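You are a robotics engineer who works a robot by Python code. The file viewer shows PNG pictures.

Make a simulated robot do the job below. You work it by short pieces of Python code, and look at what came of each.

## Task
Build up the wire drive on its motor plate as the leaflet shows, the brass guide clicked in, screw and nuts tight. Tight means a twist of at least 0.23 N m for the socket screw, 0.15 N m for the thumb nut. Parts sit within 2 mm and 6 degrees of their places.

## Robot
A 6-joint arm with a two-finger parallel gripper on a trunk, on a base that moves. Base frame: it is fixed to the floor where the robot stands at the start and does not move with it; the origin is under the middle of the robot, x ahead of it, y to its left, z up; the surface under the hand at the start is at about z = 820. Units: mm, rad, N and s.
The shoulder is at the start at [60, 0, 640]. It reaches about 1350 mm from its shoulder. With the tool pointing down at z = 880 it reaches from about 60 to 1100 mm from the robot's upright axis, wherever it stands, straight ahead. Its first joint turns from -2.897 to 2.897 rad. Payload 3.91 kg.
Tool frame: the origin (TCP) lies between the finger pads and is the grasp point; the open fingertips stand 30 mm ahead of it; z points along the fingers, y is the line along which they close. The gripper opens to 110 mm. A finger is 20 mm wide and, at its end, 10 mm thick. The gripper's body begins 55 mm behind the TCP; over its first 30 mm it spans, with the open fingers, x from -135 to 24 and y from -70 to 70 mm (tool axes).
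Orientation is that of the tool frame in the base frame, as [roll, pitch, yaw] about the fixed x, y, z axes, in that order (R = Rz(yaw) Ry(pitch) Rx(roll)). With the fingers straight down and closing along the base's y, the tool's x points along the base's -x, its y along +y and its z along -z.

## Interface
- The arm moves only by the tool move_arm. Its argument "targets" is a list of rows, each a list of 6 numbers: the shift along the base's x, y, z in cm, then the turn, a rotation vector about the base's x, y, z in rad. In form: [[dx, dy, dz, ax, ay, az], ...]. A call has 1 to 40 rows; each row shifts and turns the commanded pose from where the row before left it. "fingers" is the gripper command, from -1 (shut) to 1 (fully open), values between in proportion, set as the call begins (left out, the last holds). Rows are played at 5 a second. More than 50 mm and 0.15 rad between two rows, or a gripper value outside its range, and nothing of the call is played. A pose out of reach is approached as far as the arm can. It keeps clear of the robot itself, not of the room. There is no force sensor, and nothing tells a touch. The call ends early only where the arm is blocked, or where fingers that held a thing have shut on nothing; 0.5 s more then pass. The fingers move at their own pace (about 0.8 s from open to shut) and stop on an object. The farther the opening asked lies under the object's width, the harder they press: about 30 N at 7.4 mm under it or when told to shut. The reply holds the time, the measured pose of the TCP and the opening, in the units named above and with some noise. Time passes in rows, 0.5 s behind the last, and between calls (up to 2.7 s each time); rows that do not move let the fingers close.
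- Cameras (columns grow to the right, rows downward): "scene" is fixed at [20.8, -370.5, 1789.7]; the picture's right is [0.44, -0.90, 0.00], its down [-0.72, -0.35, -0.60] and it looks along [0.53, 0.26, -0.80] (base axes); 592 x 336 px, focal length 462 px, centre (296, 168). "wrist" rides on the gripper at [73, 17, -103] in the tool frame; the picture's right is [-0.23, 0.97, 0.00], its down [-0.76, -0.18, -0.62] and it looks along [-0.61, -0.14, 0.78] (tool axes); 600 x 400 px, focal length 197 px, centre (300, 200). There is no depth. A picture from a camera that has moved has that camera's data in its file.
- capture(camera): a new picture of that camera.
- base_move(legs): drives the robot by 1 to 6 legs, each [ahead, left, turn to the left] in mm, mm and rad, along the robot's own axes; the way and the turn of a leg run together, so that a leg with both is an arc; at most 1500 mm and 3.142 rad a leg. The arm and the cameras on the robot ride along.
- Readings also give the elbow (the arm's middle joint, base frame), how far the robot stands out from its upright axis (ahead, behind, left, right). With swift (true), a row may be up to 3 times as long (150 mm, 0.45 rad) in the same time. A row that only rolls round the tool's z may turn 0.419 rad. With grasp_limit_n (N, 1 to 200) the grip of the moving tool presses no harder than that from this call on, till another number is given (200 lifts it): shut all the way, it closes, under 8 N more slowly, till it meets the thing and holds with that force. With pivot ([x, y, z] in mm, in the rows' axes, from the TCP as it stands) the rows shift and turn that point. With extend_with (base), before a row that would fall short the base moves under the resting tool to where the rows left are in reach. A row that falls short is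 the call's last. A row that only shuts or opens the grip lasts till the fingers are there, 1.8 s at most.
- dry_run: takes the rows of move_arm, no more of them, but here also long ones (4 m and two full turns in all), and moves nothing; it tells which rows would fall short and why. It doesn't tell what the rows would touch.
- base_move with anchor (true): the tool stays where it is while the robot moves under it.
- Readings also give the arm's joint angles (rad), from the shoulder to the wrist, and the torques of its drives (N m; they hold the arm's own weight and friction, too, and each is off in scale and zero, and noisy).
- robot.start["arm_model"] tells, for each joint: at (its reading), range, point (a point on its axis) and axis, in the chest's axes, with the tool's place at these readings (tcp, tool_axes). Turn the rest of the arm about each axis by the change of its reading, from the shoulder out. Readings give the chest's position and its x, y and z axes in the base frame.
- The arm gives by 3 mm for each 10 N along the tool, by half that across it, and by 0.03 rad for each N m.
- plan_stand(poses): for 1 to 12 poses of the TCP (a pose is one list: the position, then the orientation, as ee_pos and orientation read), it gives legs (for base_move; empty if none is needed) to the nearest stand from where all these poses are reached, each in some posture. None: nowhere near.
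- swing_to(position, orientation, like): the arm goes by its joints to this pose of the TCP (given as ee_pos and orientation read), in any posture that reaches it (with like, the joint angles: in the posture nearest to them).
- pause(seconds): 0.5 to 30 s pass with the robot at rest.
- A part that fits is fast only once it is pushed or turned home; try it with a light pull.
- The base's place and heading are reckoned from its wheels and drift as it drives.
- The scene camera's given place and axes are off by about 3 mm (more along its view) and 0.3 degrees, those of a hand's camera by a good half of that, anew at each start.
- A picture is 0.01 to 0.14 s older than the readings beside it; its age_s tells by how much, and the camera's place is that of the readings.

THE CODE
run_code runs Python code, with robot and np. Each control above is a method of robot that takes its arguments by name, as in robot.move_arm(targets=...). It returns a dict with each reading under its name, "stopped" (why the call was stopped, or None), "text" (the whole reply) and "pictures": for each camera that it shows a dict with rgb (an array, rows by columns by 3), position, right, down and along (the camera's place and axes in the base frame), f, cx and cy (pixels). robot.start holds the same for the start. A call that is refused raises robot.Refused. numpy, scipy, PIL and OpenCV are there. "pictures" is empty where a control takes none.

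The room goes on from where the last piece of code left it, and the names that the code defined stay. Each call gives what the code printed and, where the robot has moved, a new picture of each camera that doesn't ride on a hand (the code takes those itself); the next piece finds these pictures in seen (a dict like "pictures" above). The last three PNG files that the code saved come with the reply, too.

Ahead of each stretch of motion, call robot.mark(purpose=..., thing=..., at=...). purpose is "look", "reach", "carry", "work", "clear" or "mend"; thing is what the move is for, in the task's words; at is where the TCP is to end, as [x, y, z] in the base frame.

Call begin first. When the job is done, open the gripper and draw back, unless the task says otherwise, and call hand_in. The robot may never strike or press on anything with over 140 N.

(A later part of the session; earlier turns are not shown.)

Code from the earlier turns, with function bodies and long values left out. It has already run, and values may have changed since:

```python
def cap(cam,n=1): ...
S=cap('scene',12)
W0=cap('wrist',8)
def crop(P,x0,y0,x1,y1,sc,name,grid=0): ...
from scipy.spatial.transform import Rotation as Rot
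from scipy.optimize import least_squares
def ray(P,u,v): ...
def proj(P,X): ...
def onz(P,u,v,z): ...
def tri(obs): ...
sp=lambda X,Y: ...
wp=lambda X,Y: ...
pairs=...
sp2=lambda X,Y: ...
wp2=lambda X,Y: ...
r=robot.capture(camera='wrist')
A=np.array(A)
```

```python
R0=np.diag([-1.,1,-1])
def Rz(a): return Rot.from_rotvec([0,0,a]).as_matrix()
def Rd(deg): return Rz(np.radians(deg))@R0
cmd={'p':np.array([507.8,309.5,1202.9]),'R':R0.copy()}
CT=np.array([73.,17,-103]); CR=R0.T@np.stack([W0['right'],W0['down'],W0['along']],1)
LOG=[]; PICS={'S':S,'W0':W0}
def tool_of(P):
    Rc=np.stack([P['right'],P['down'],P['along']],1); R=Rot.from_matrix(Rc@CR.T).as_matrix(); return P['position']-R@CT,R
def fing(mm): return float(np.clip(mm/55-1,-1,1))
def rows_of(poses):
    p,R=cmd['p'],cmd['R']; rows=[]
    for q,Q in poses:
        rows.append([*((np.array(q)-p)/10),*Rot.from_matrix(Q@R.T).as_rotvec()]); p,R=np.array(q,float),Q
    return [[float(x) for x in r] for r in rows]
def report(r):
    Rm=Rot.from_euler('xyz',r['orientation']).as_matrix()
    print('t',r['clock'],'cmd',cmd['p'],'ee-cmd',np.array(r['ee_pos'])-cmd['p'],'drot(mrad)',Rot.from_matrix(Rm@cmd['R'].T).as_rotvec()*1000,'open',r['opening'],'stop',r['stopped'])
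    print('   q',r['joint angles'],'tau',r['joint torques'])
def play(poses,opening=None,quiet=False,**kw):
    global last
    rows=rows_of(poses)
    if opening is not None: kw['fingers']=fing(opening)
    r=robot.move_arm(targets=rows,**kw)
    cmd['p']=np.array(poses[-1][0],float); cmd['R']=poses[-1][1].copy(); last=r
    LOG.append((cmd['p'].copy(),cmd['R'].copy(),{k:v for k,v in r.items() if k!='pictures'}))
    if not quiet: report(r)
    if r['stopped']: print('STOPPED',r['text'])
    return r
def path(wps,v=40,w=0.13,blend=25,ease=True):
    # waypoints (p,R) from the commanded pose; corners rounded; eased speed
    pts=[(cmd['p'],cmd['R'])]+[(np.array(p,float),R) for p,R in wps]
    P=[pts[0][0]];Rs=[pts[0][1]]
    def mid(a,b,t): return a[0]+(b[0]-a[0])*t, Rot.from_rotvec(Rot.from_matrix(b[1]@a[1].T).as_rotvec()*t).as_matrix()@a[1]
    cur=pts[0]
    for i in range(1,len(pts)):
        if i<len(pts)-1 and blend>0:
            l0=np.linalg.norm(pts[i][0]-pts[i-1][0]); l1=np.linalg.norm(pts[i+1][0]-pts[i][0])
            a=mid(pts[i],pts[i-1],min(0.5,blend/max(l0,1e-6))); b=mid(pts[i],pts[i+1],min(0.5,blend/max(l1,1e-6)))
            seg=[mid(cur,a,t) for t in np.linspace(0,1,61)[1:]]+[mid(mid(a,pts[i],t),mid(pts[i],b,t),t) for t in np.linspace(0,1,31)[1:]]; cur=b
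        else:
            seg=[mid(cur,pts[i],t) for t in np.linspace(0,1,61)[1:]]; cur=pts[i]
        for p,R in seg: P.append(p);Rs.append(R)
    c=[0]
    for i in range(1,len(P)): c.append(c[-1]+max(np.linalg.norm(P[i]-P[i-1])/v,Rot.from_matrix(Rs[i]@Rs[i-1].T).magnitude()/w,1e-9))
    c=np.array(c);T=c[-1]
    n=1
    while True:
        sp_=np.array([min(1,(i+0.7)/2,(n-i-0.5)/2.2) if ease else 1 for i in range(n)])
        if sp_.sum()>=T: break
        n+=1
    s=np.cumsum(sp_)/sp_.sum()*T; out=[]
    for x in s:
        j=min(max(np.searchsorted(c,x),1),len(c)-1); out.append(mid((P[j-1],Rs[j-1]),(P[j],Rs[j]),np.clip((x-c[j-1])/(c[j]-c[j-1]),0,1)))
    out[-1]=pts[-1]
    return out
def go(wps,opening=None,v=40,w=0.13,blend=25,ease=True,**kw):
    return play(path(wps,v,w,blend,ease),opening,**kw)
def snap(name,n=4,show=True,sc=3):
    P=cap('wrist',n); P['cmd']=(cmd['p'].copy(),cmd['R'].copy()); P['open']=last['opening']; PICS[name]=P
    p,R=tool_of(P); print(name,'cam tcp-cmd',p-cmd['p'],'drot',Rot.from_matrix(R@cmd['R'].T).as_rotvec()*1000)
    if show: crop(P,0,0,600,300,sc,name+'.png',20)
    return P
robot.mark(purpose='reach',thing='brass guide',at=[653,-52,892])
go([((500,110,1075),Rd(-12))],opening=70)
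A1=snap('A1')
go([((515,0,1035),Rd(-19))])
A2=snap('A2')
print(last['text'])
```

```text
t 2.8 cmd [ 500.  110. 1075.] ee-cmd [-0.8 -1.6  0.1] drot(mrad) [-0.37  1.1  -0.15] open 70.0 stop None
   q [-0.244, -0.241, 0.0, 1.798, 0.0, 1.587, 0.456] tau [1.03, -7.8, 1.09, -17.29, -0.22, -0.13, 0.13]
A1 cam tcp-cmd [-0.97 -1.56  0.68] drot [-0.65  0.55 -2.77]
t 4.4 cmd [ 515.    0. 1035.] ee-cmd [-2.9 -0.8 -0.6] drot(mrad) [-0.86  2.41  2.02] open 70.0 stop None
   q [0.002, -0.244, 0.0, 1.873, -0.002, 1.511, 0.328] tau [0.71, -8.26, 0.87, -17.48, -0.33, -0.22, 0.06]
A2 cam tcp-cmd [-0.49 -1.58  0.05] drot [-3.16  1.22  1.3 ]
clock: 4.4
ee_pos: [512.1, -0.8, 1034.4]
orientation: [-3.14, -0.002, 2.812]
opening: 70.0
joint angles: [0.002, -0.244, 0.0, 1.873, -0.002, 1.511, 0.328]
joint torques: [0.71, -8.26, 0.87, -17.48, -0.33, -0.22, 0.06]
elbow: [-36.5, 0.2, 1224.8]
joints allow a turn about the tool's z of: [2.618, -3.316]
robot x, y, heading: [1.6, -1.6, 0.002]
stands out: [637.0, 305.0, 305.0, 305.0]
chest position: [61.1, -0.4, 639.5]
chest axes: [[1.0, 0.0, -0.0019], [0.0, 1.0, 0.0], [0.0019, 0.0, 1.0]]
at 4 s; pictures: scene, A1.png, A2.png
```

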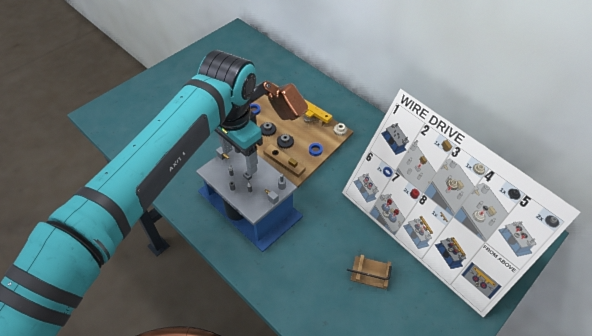

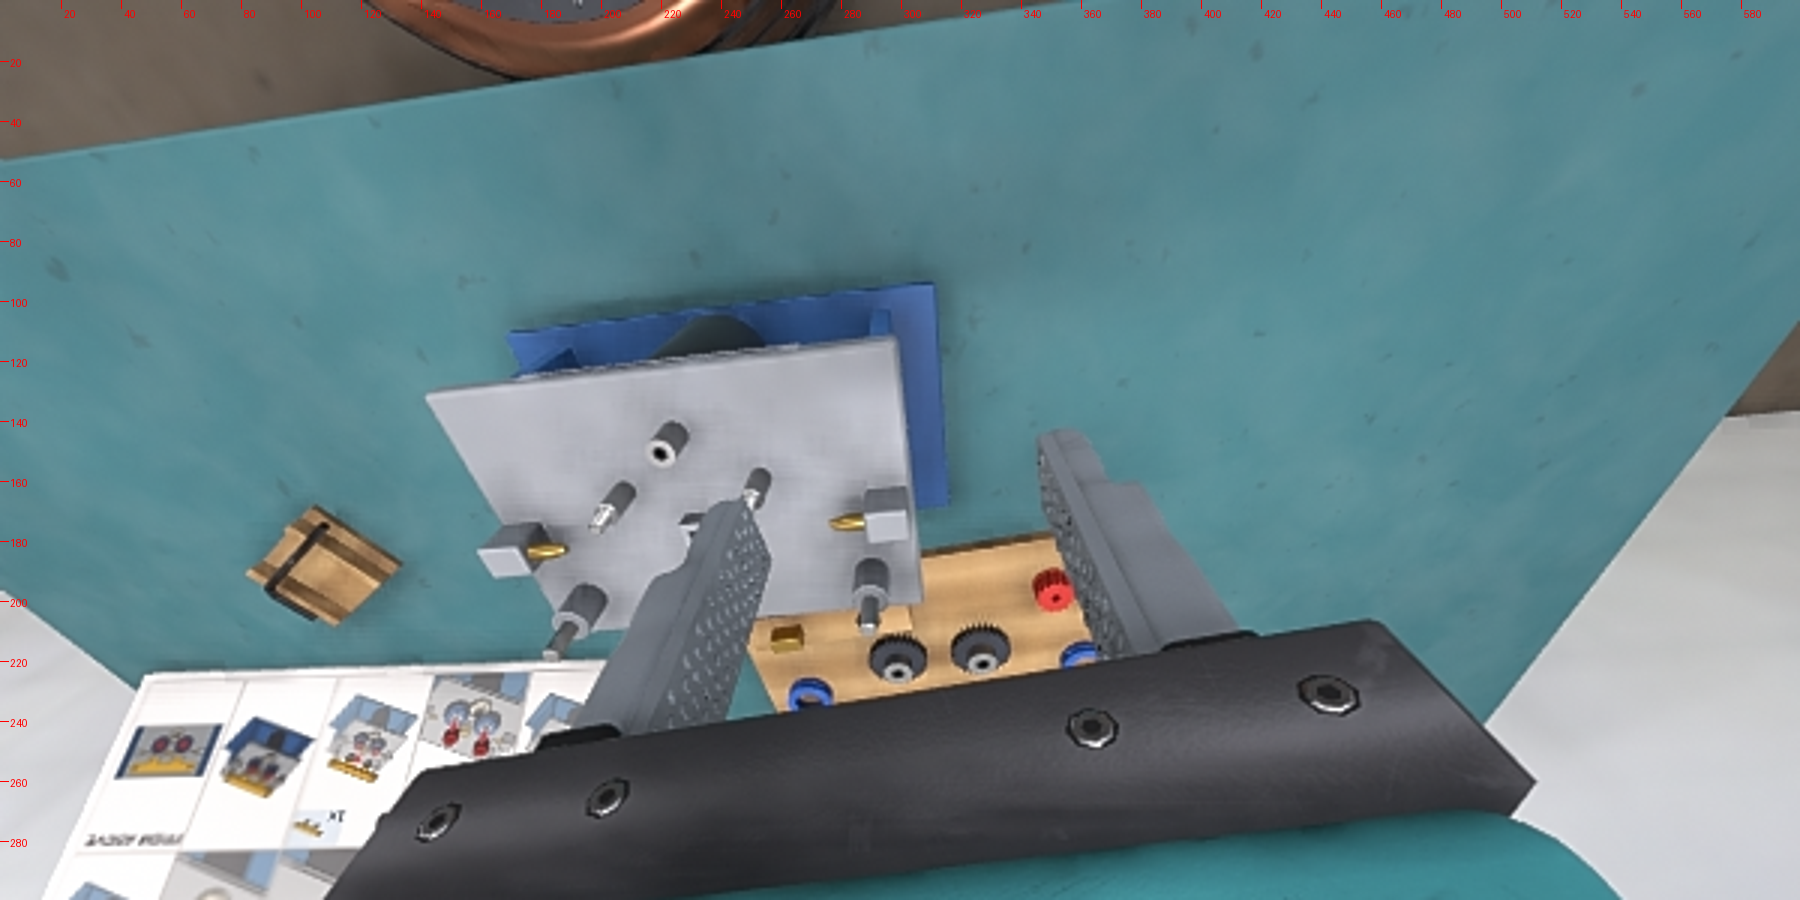

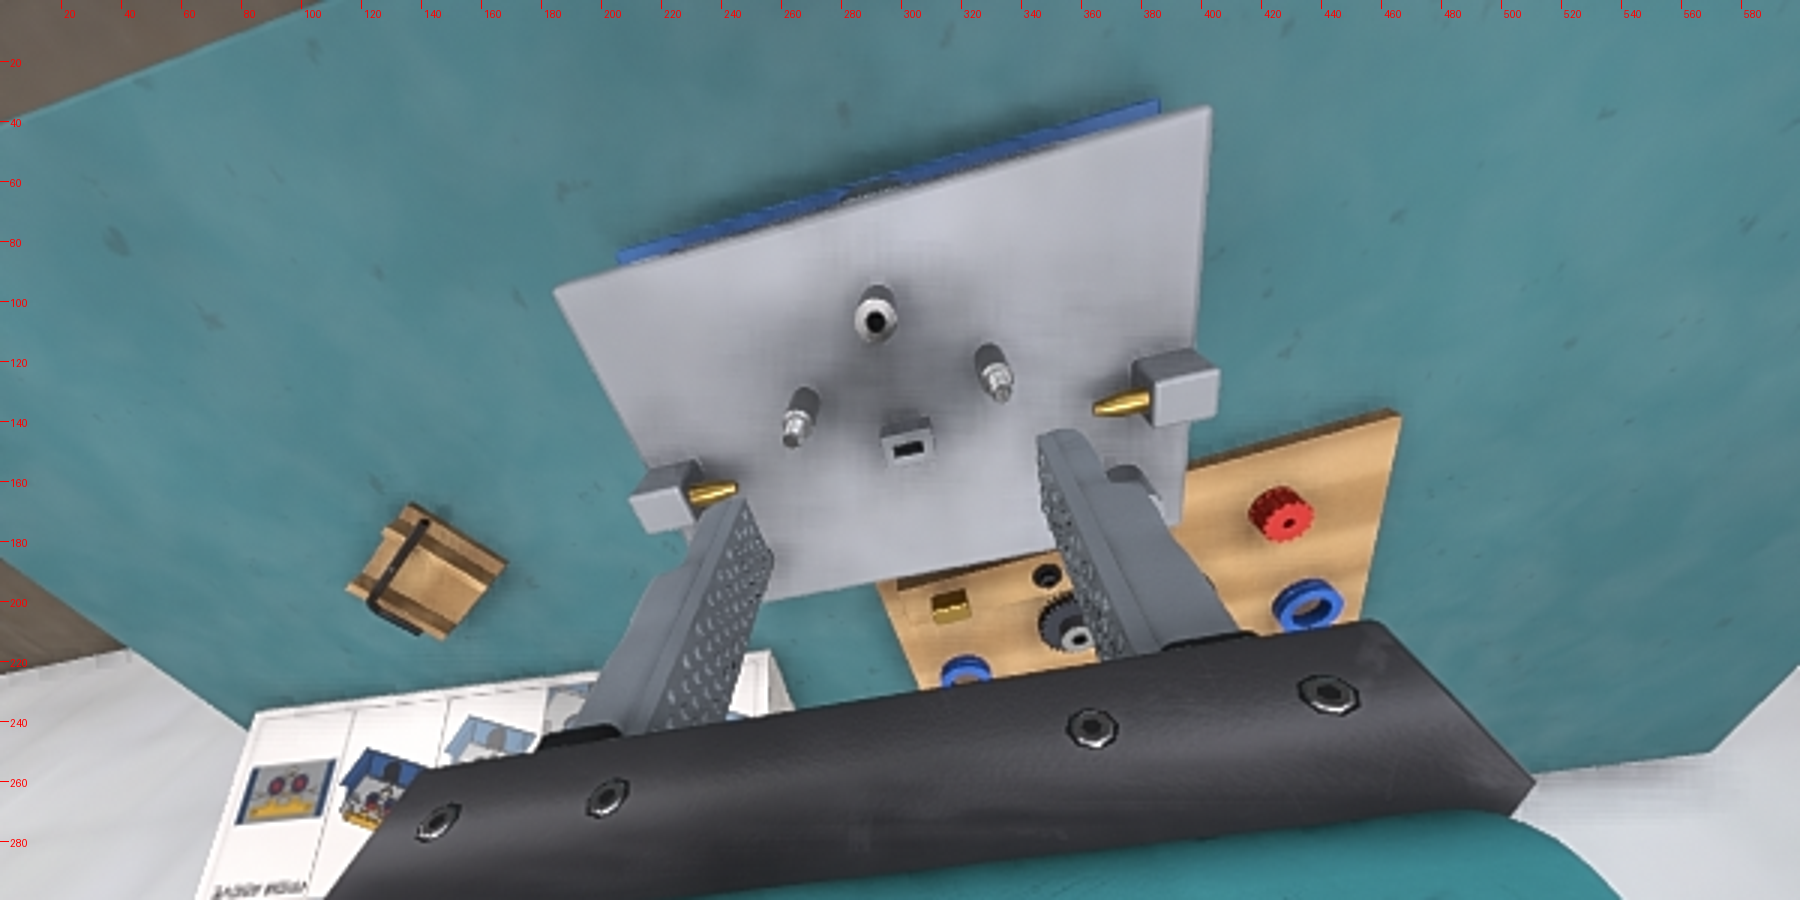

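```python
crop(A2,250,85,350,165,14,'a.png',10)
crop(A1,135,100,315,235,8,'b.png',10)
crop(seen['scene'],170,40,330,200,7,'c.png',10)
```

```text
at 4 s; pictures: a.png, b.png, c.png
```

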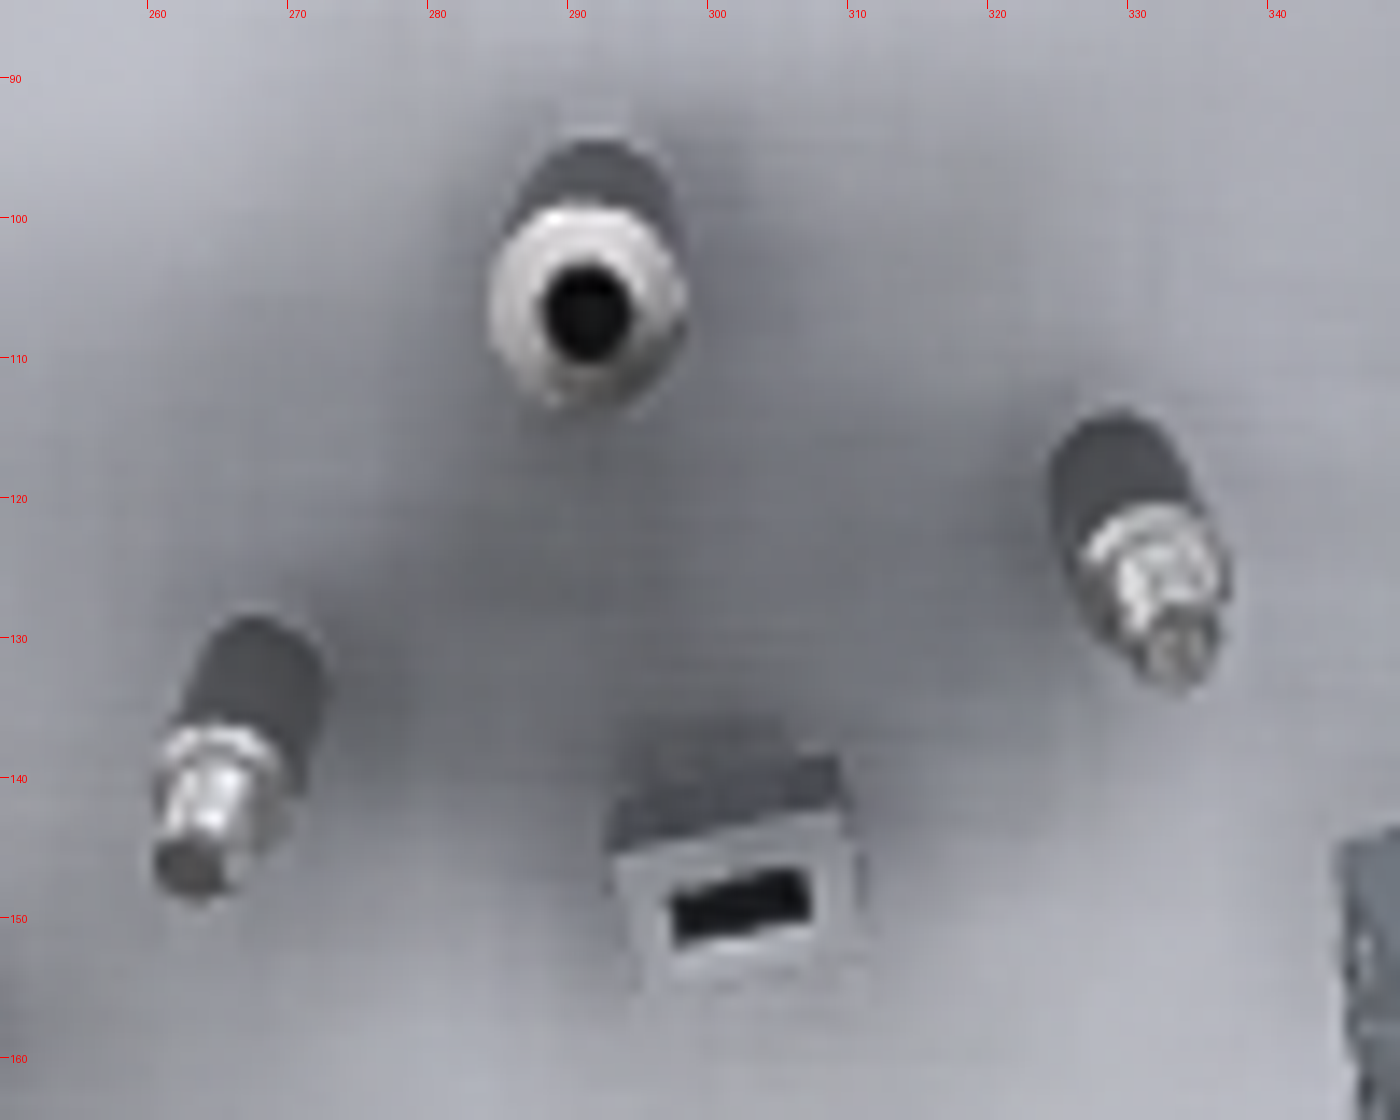

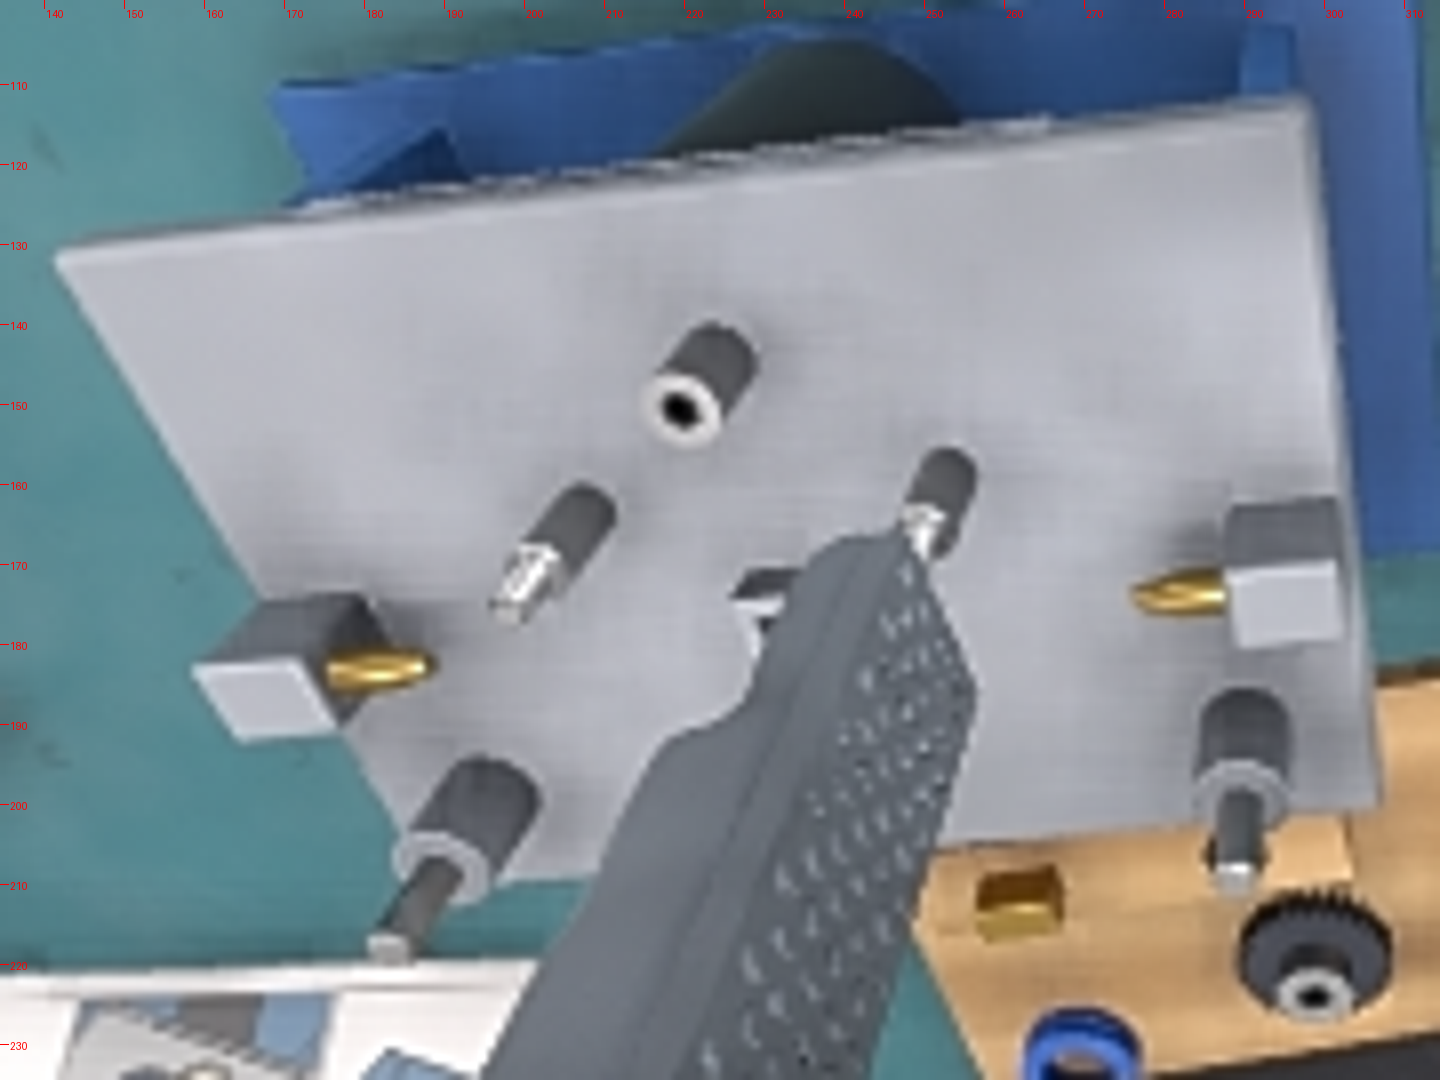

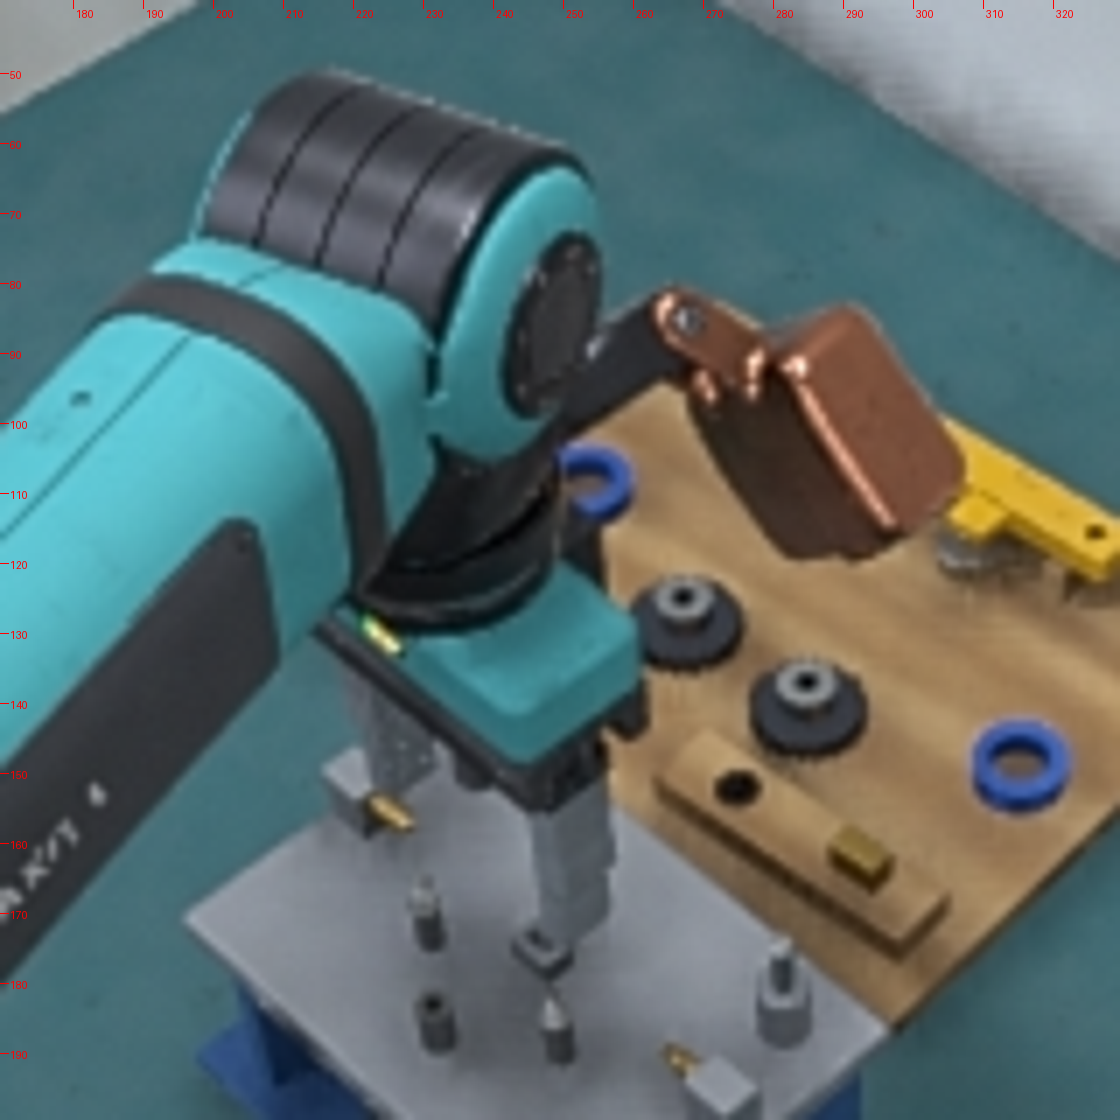

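```python
go([((590,-28,1028),Rd(-17))],opening=60)
A3=snap('A3')
go([((650,-50,1010),Rd(-15)),((653,-52,945),Rd(-15))],opening=50)
A4=snap('A4')
```

```text
t 5.5 cmd [ 590.  -28. 1028.] ee-cmd [-2.8  0.1 -1.2] drot(mrad) [-1.01  5.54 -2.88] open 59.9 stop None
   q [0.054, -0.117, 0.0, 1.77, -0.002, 1.491, 0.246] tau [0.54, -12.66, 0.81, -17.18, -0.3, -0.23, 0.15]
A3 cam tcp-cmd [-3.65 -2.25  0.92] drot [-3.05  3.02 -2.16]
t 7.2 cmd [653. -52. 945.] ee-cmd [-2.5 -1.5  0.2] drot(mrad) [ 0.21  3.05 -3.79] open 50.2 stop None
   q [0.091, 0.0, 0.0, 1.801, 0.002, 1.34, 0.175] tau [0.02, -18.22, 0.66, -17.48, -0.24, -0.23, 0.12]
A4 cam tcp-cmd [-3.02 -3.32  1.16] drot [ 0.99  1.66 -4.6 ]
at 7 s; pictures: scene, A3.png, A4.png
```

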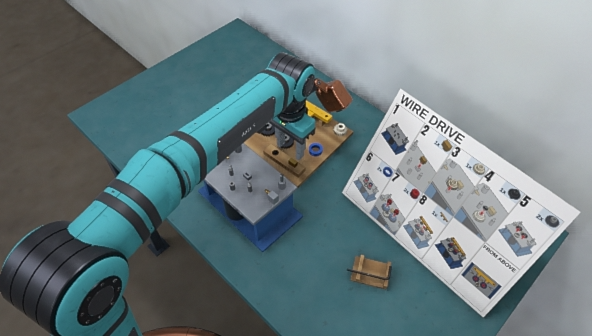

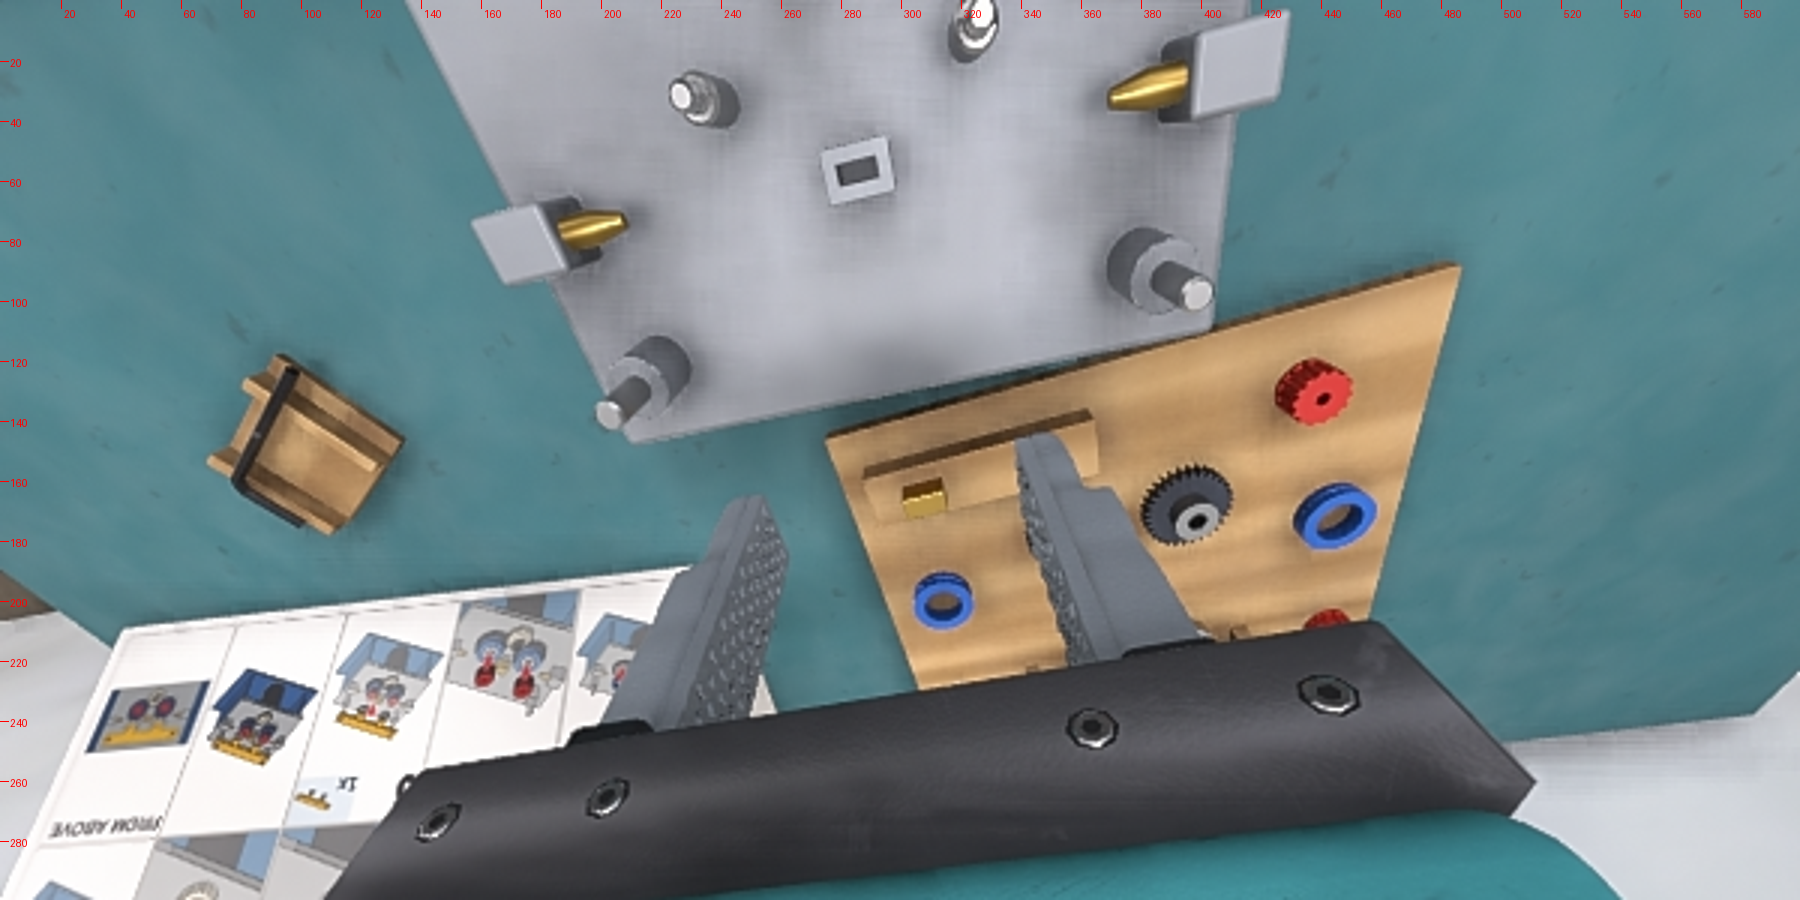

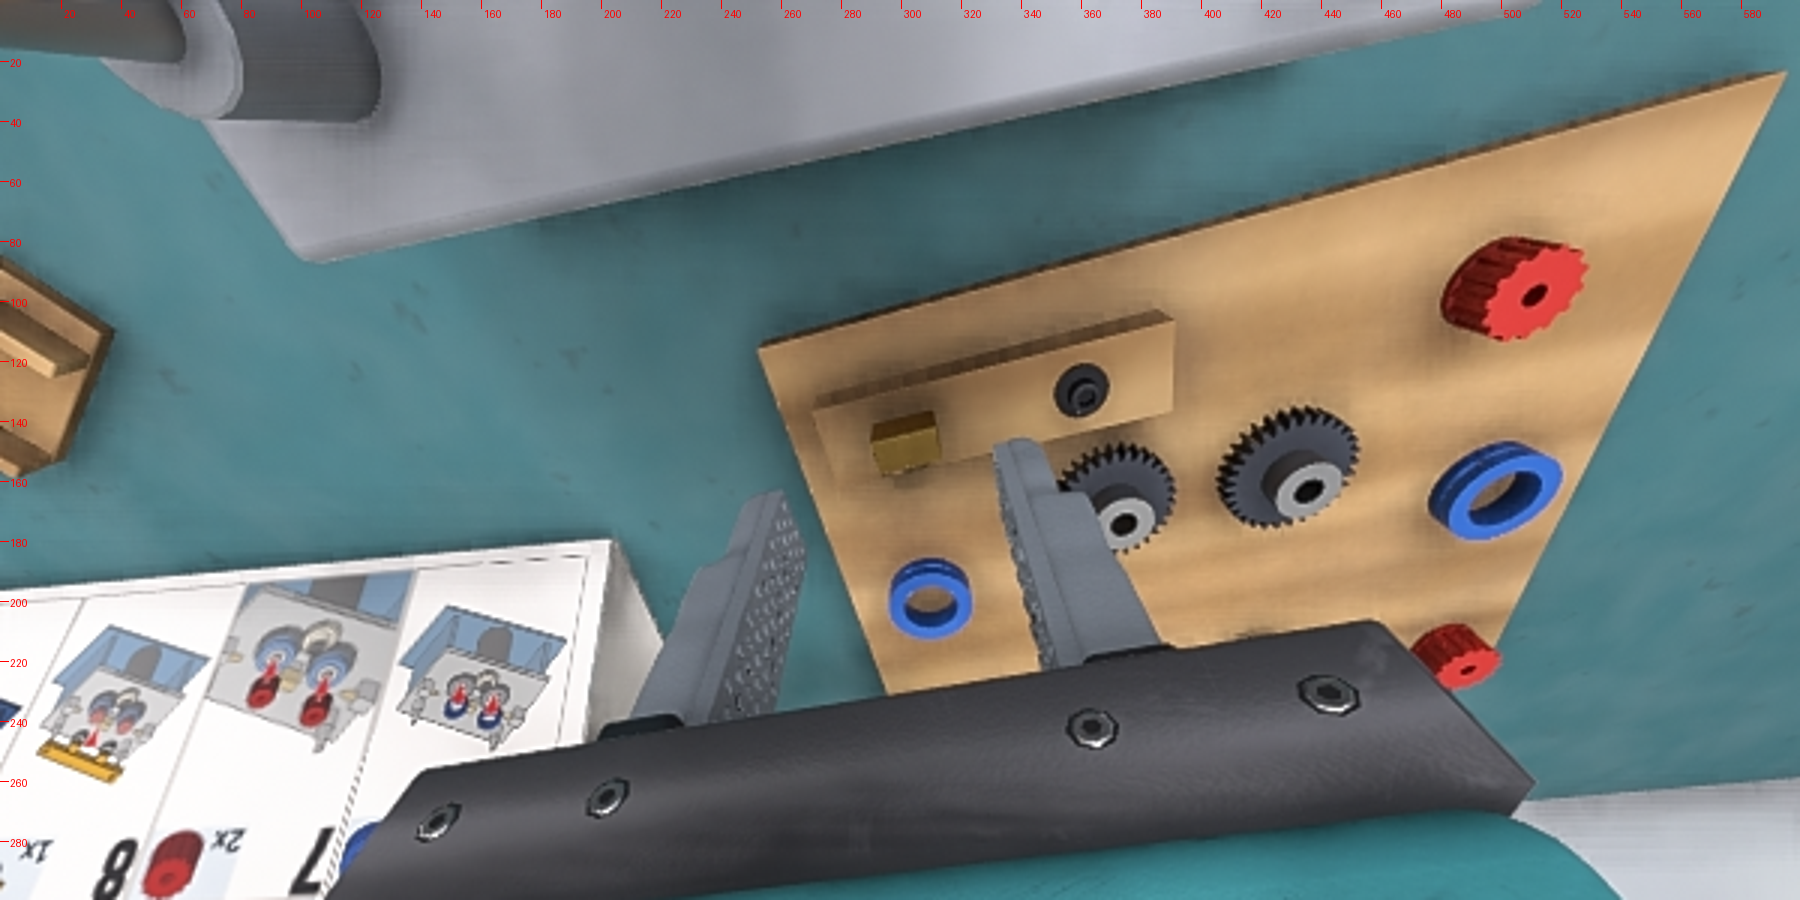

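```python
crop(A4,265,100,395,190,12,'a.png',10)
crop(A3,150,0,300,150,9,'b.png',10)
crop(A3,280,0,470,190,8,'c.png',10)
```

```text
at 7 s; pictures: a.png, b.png, c.png
```

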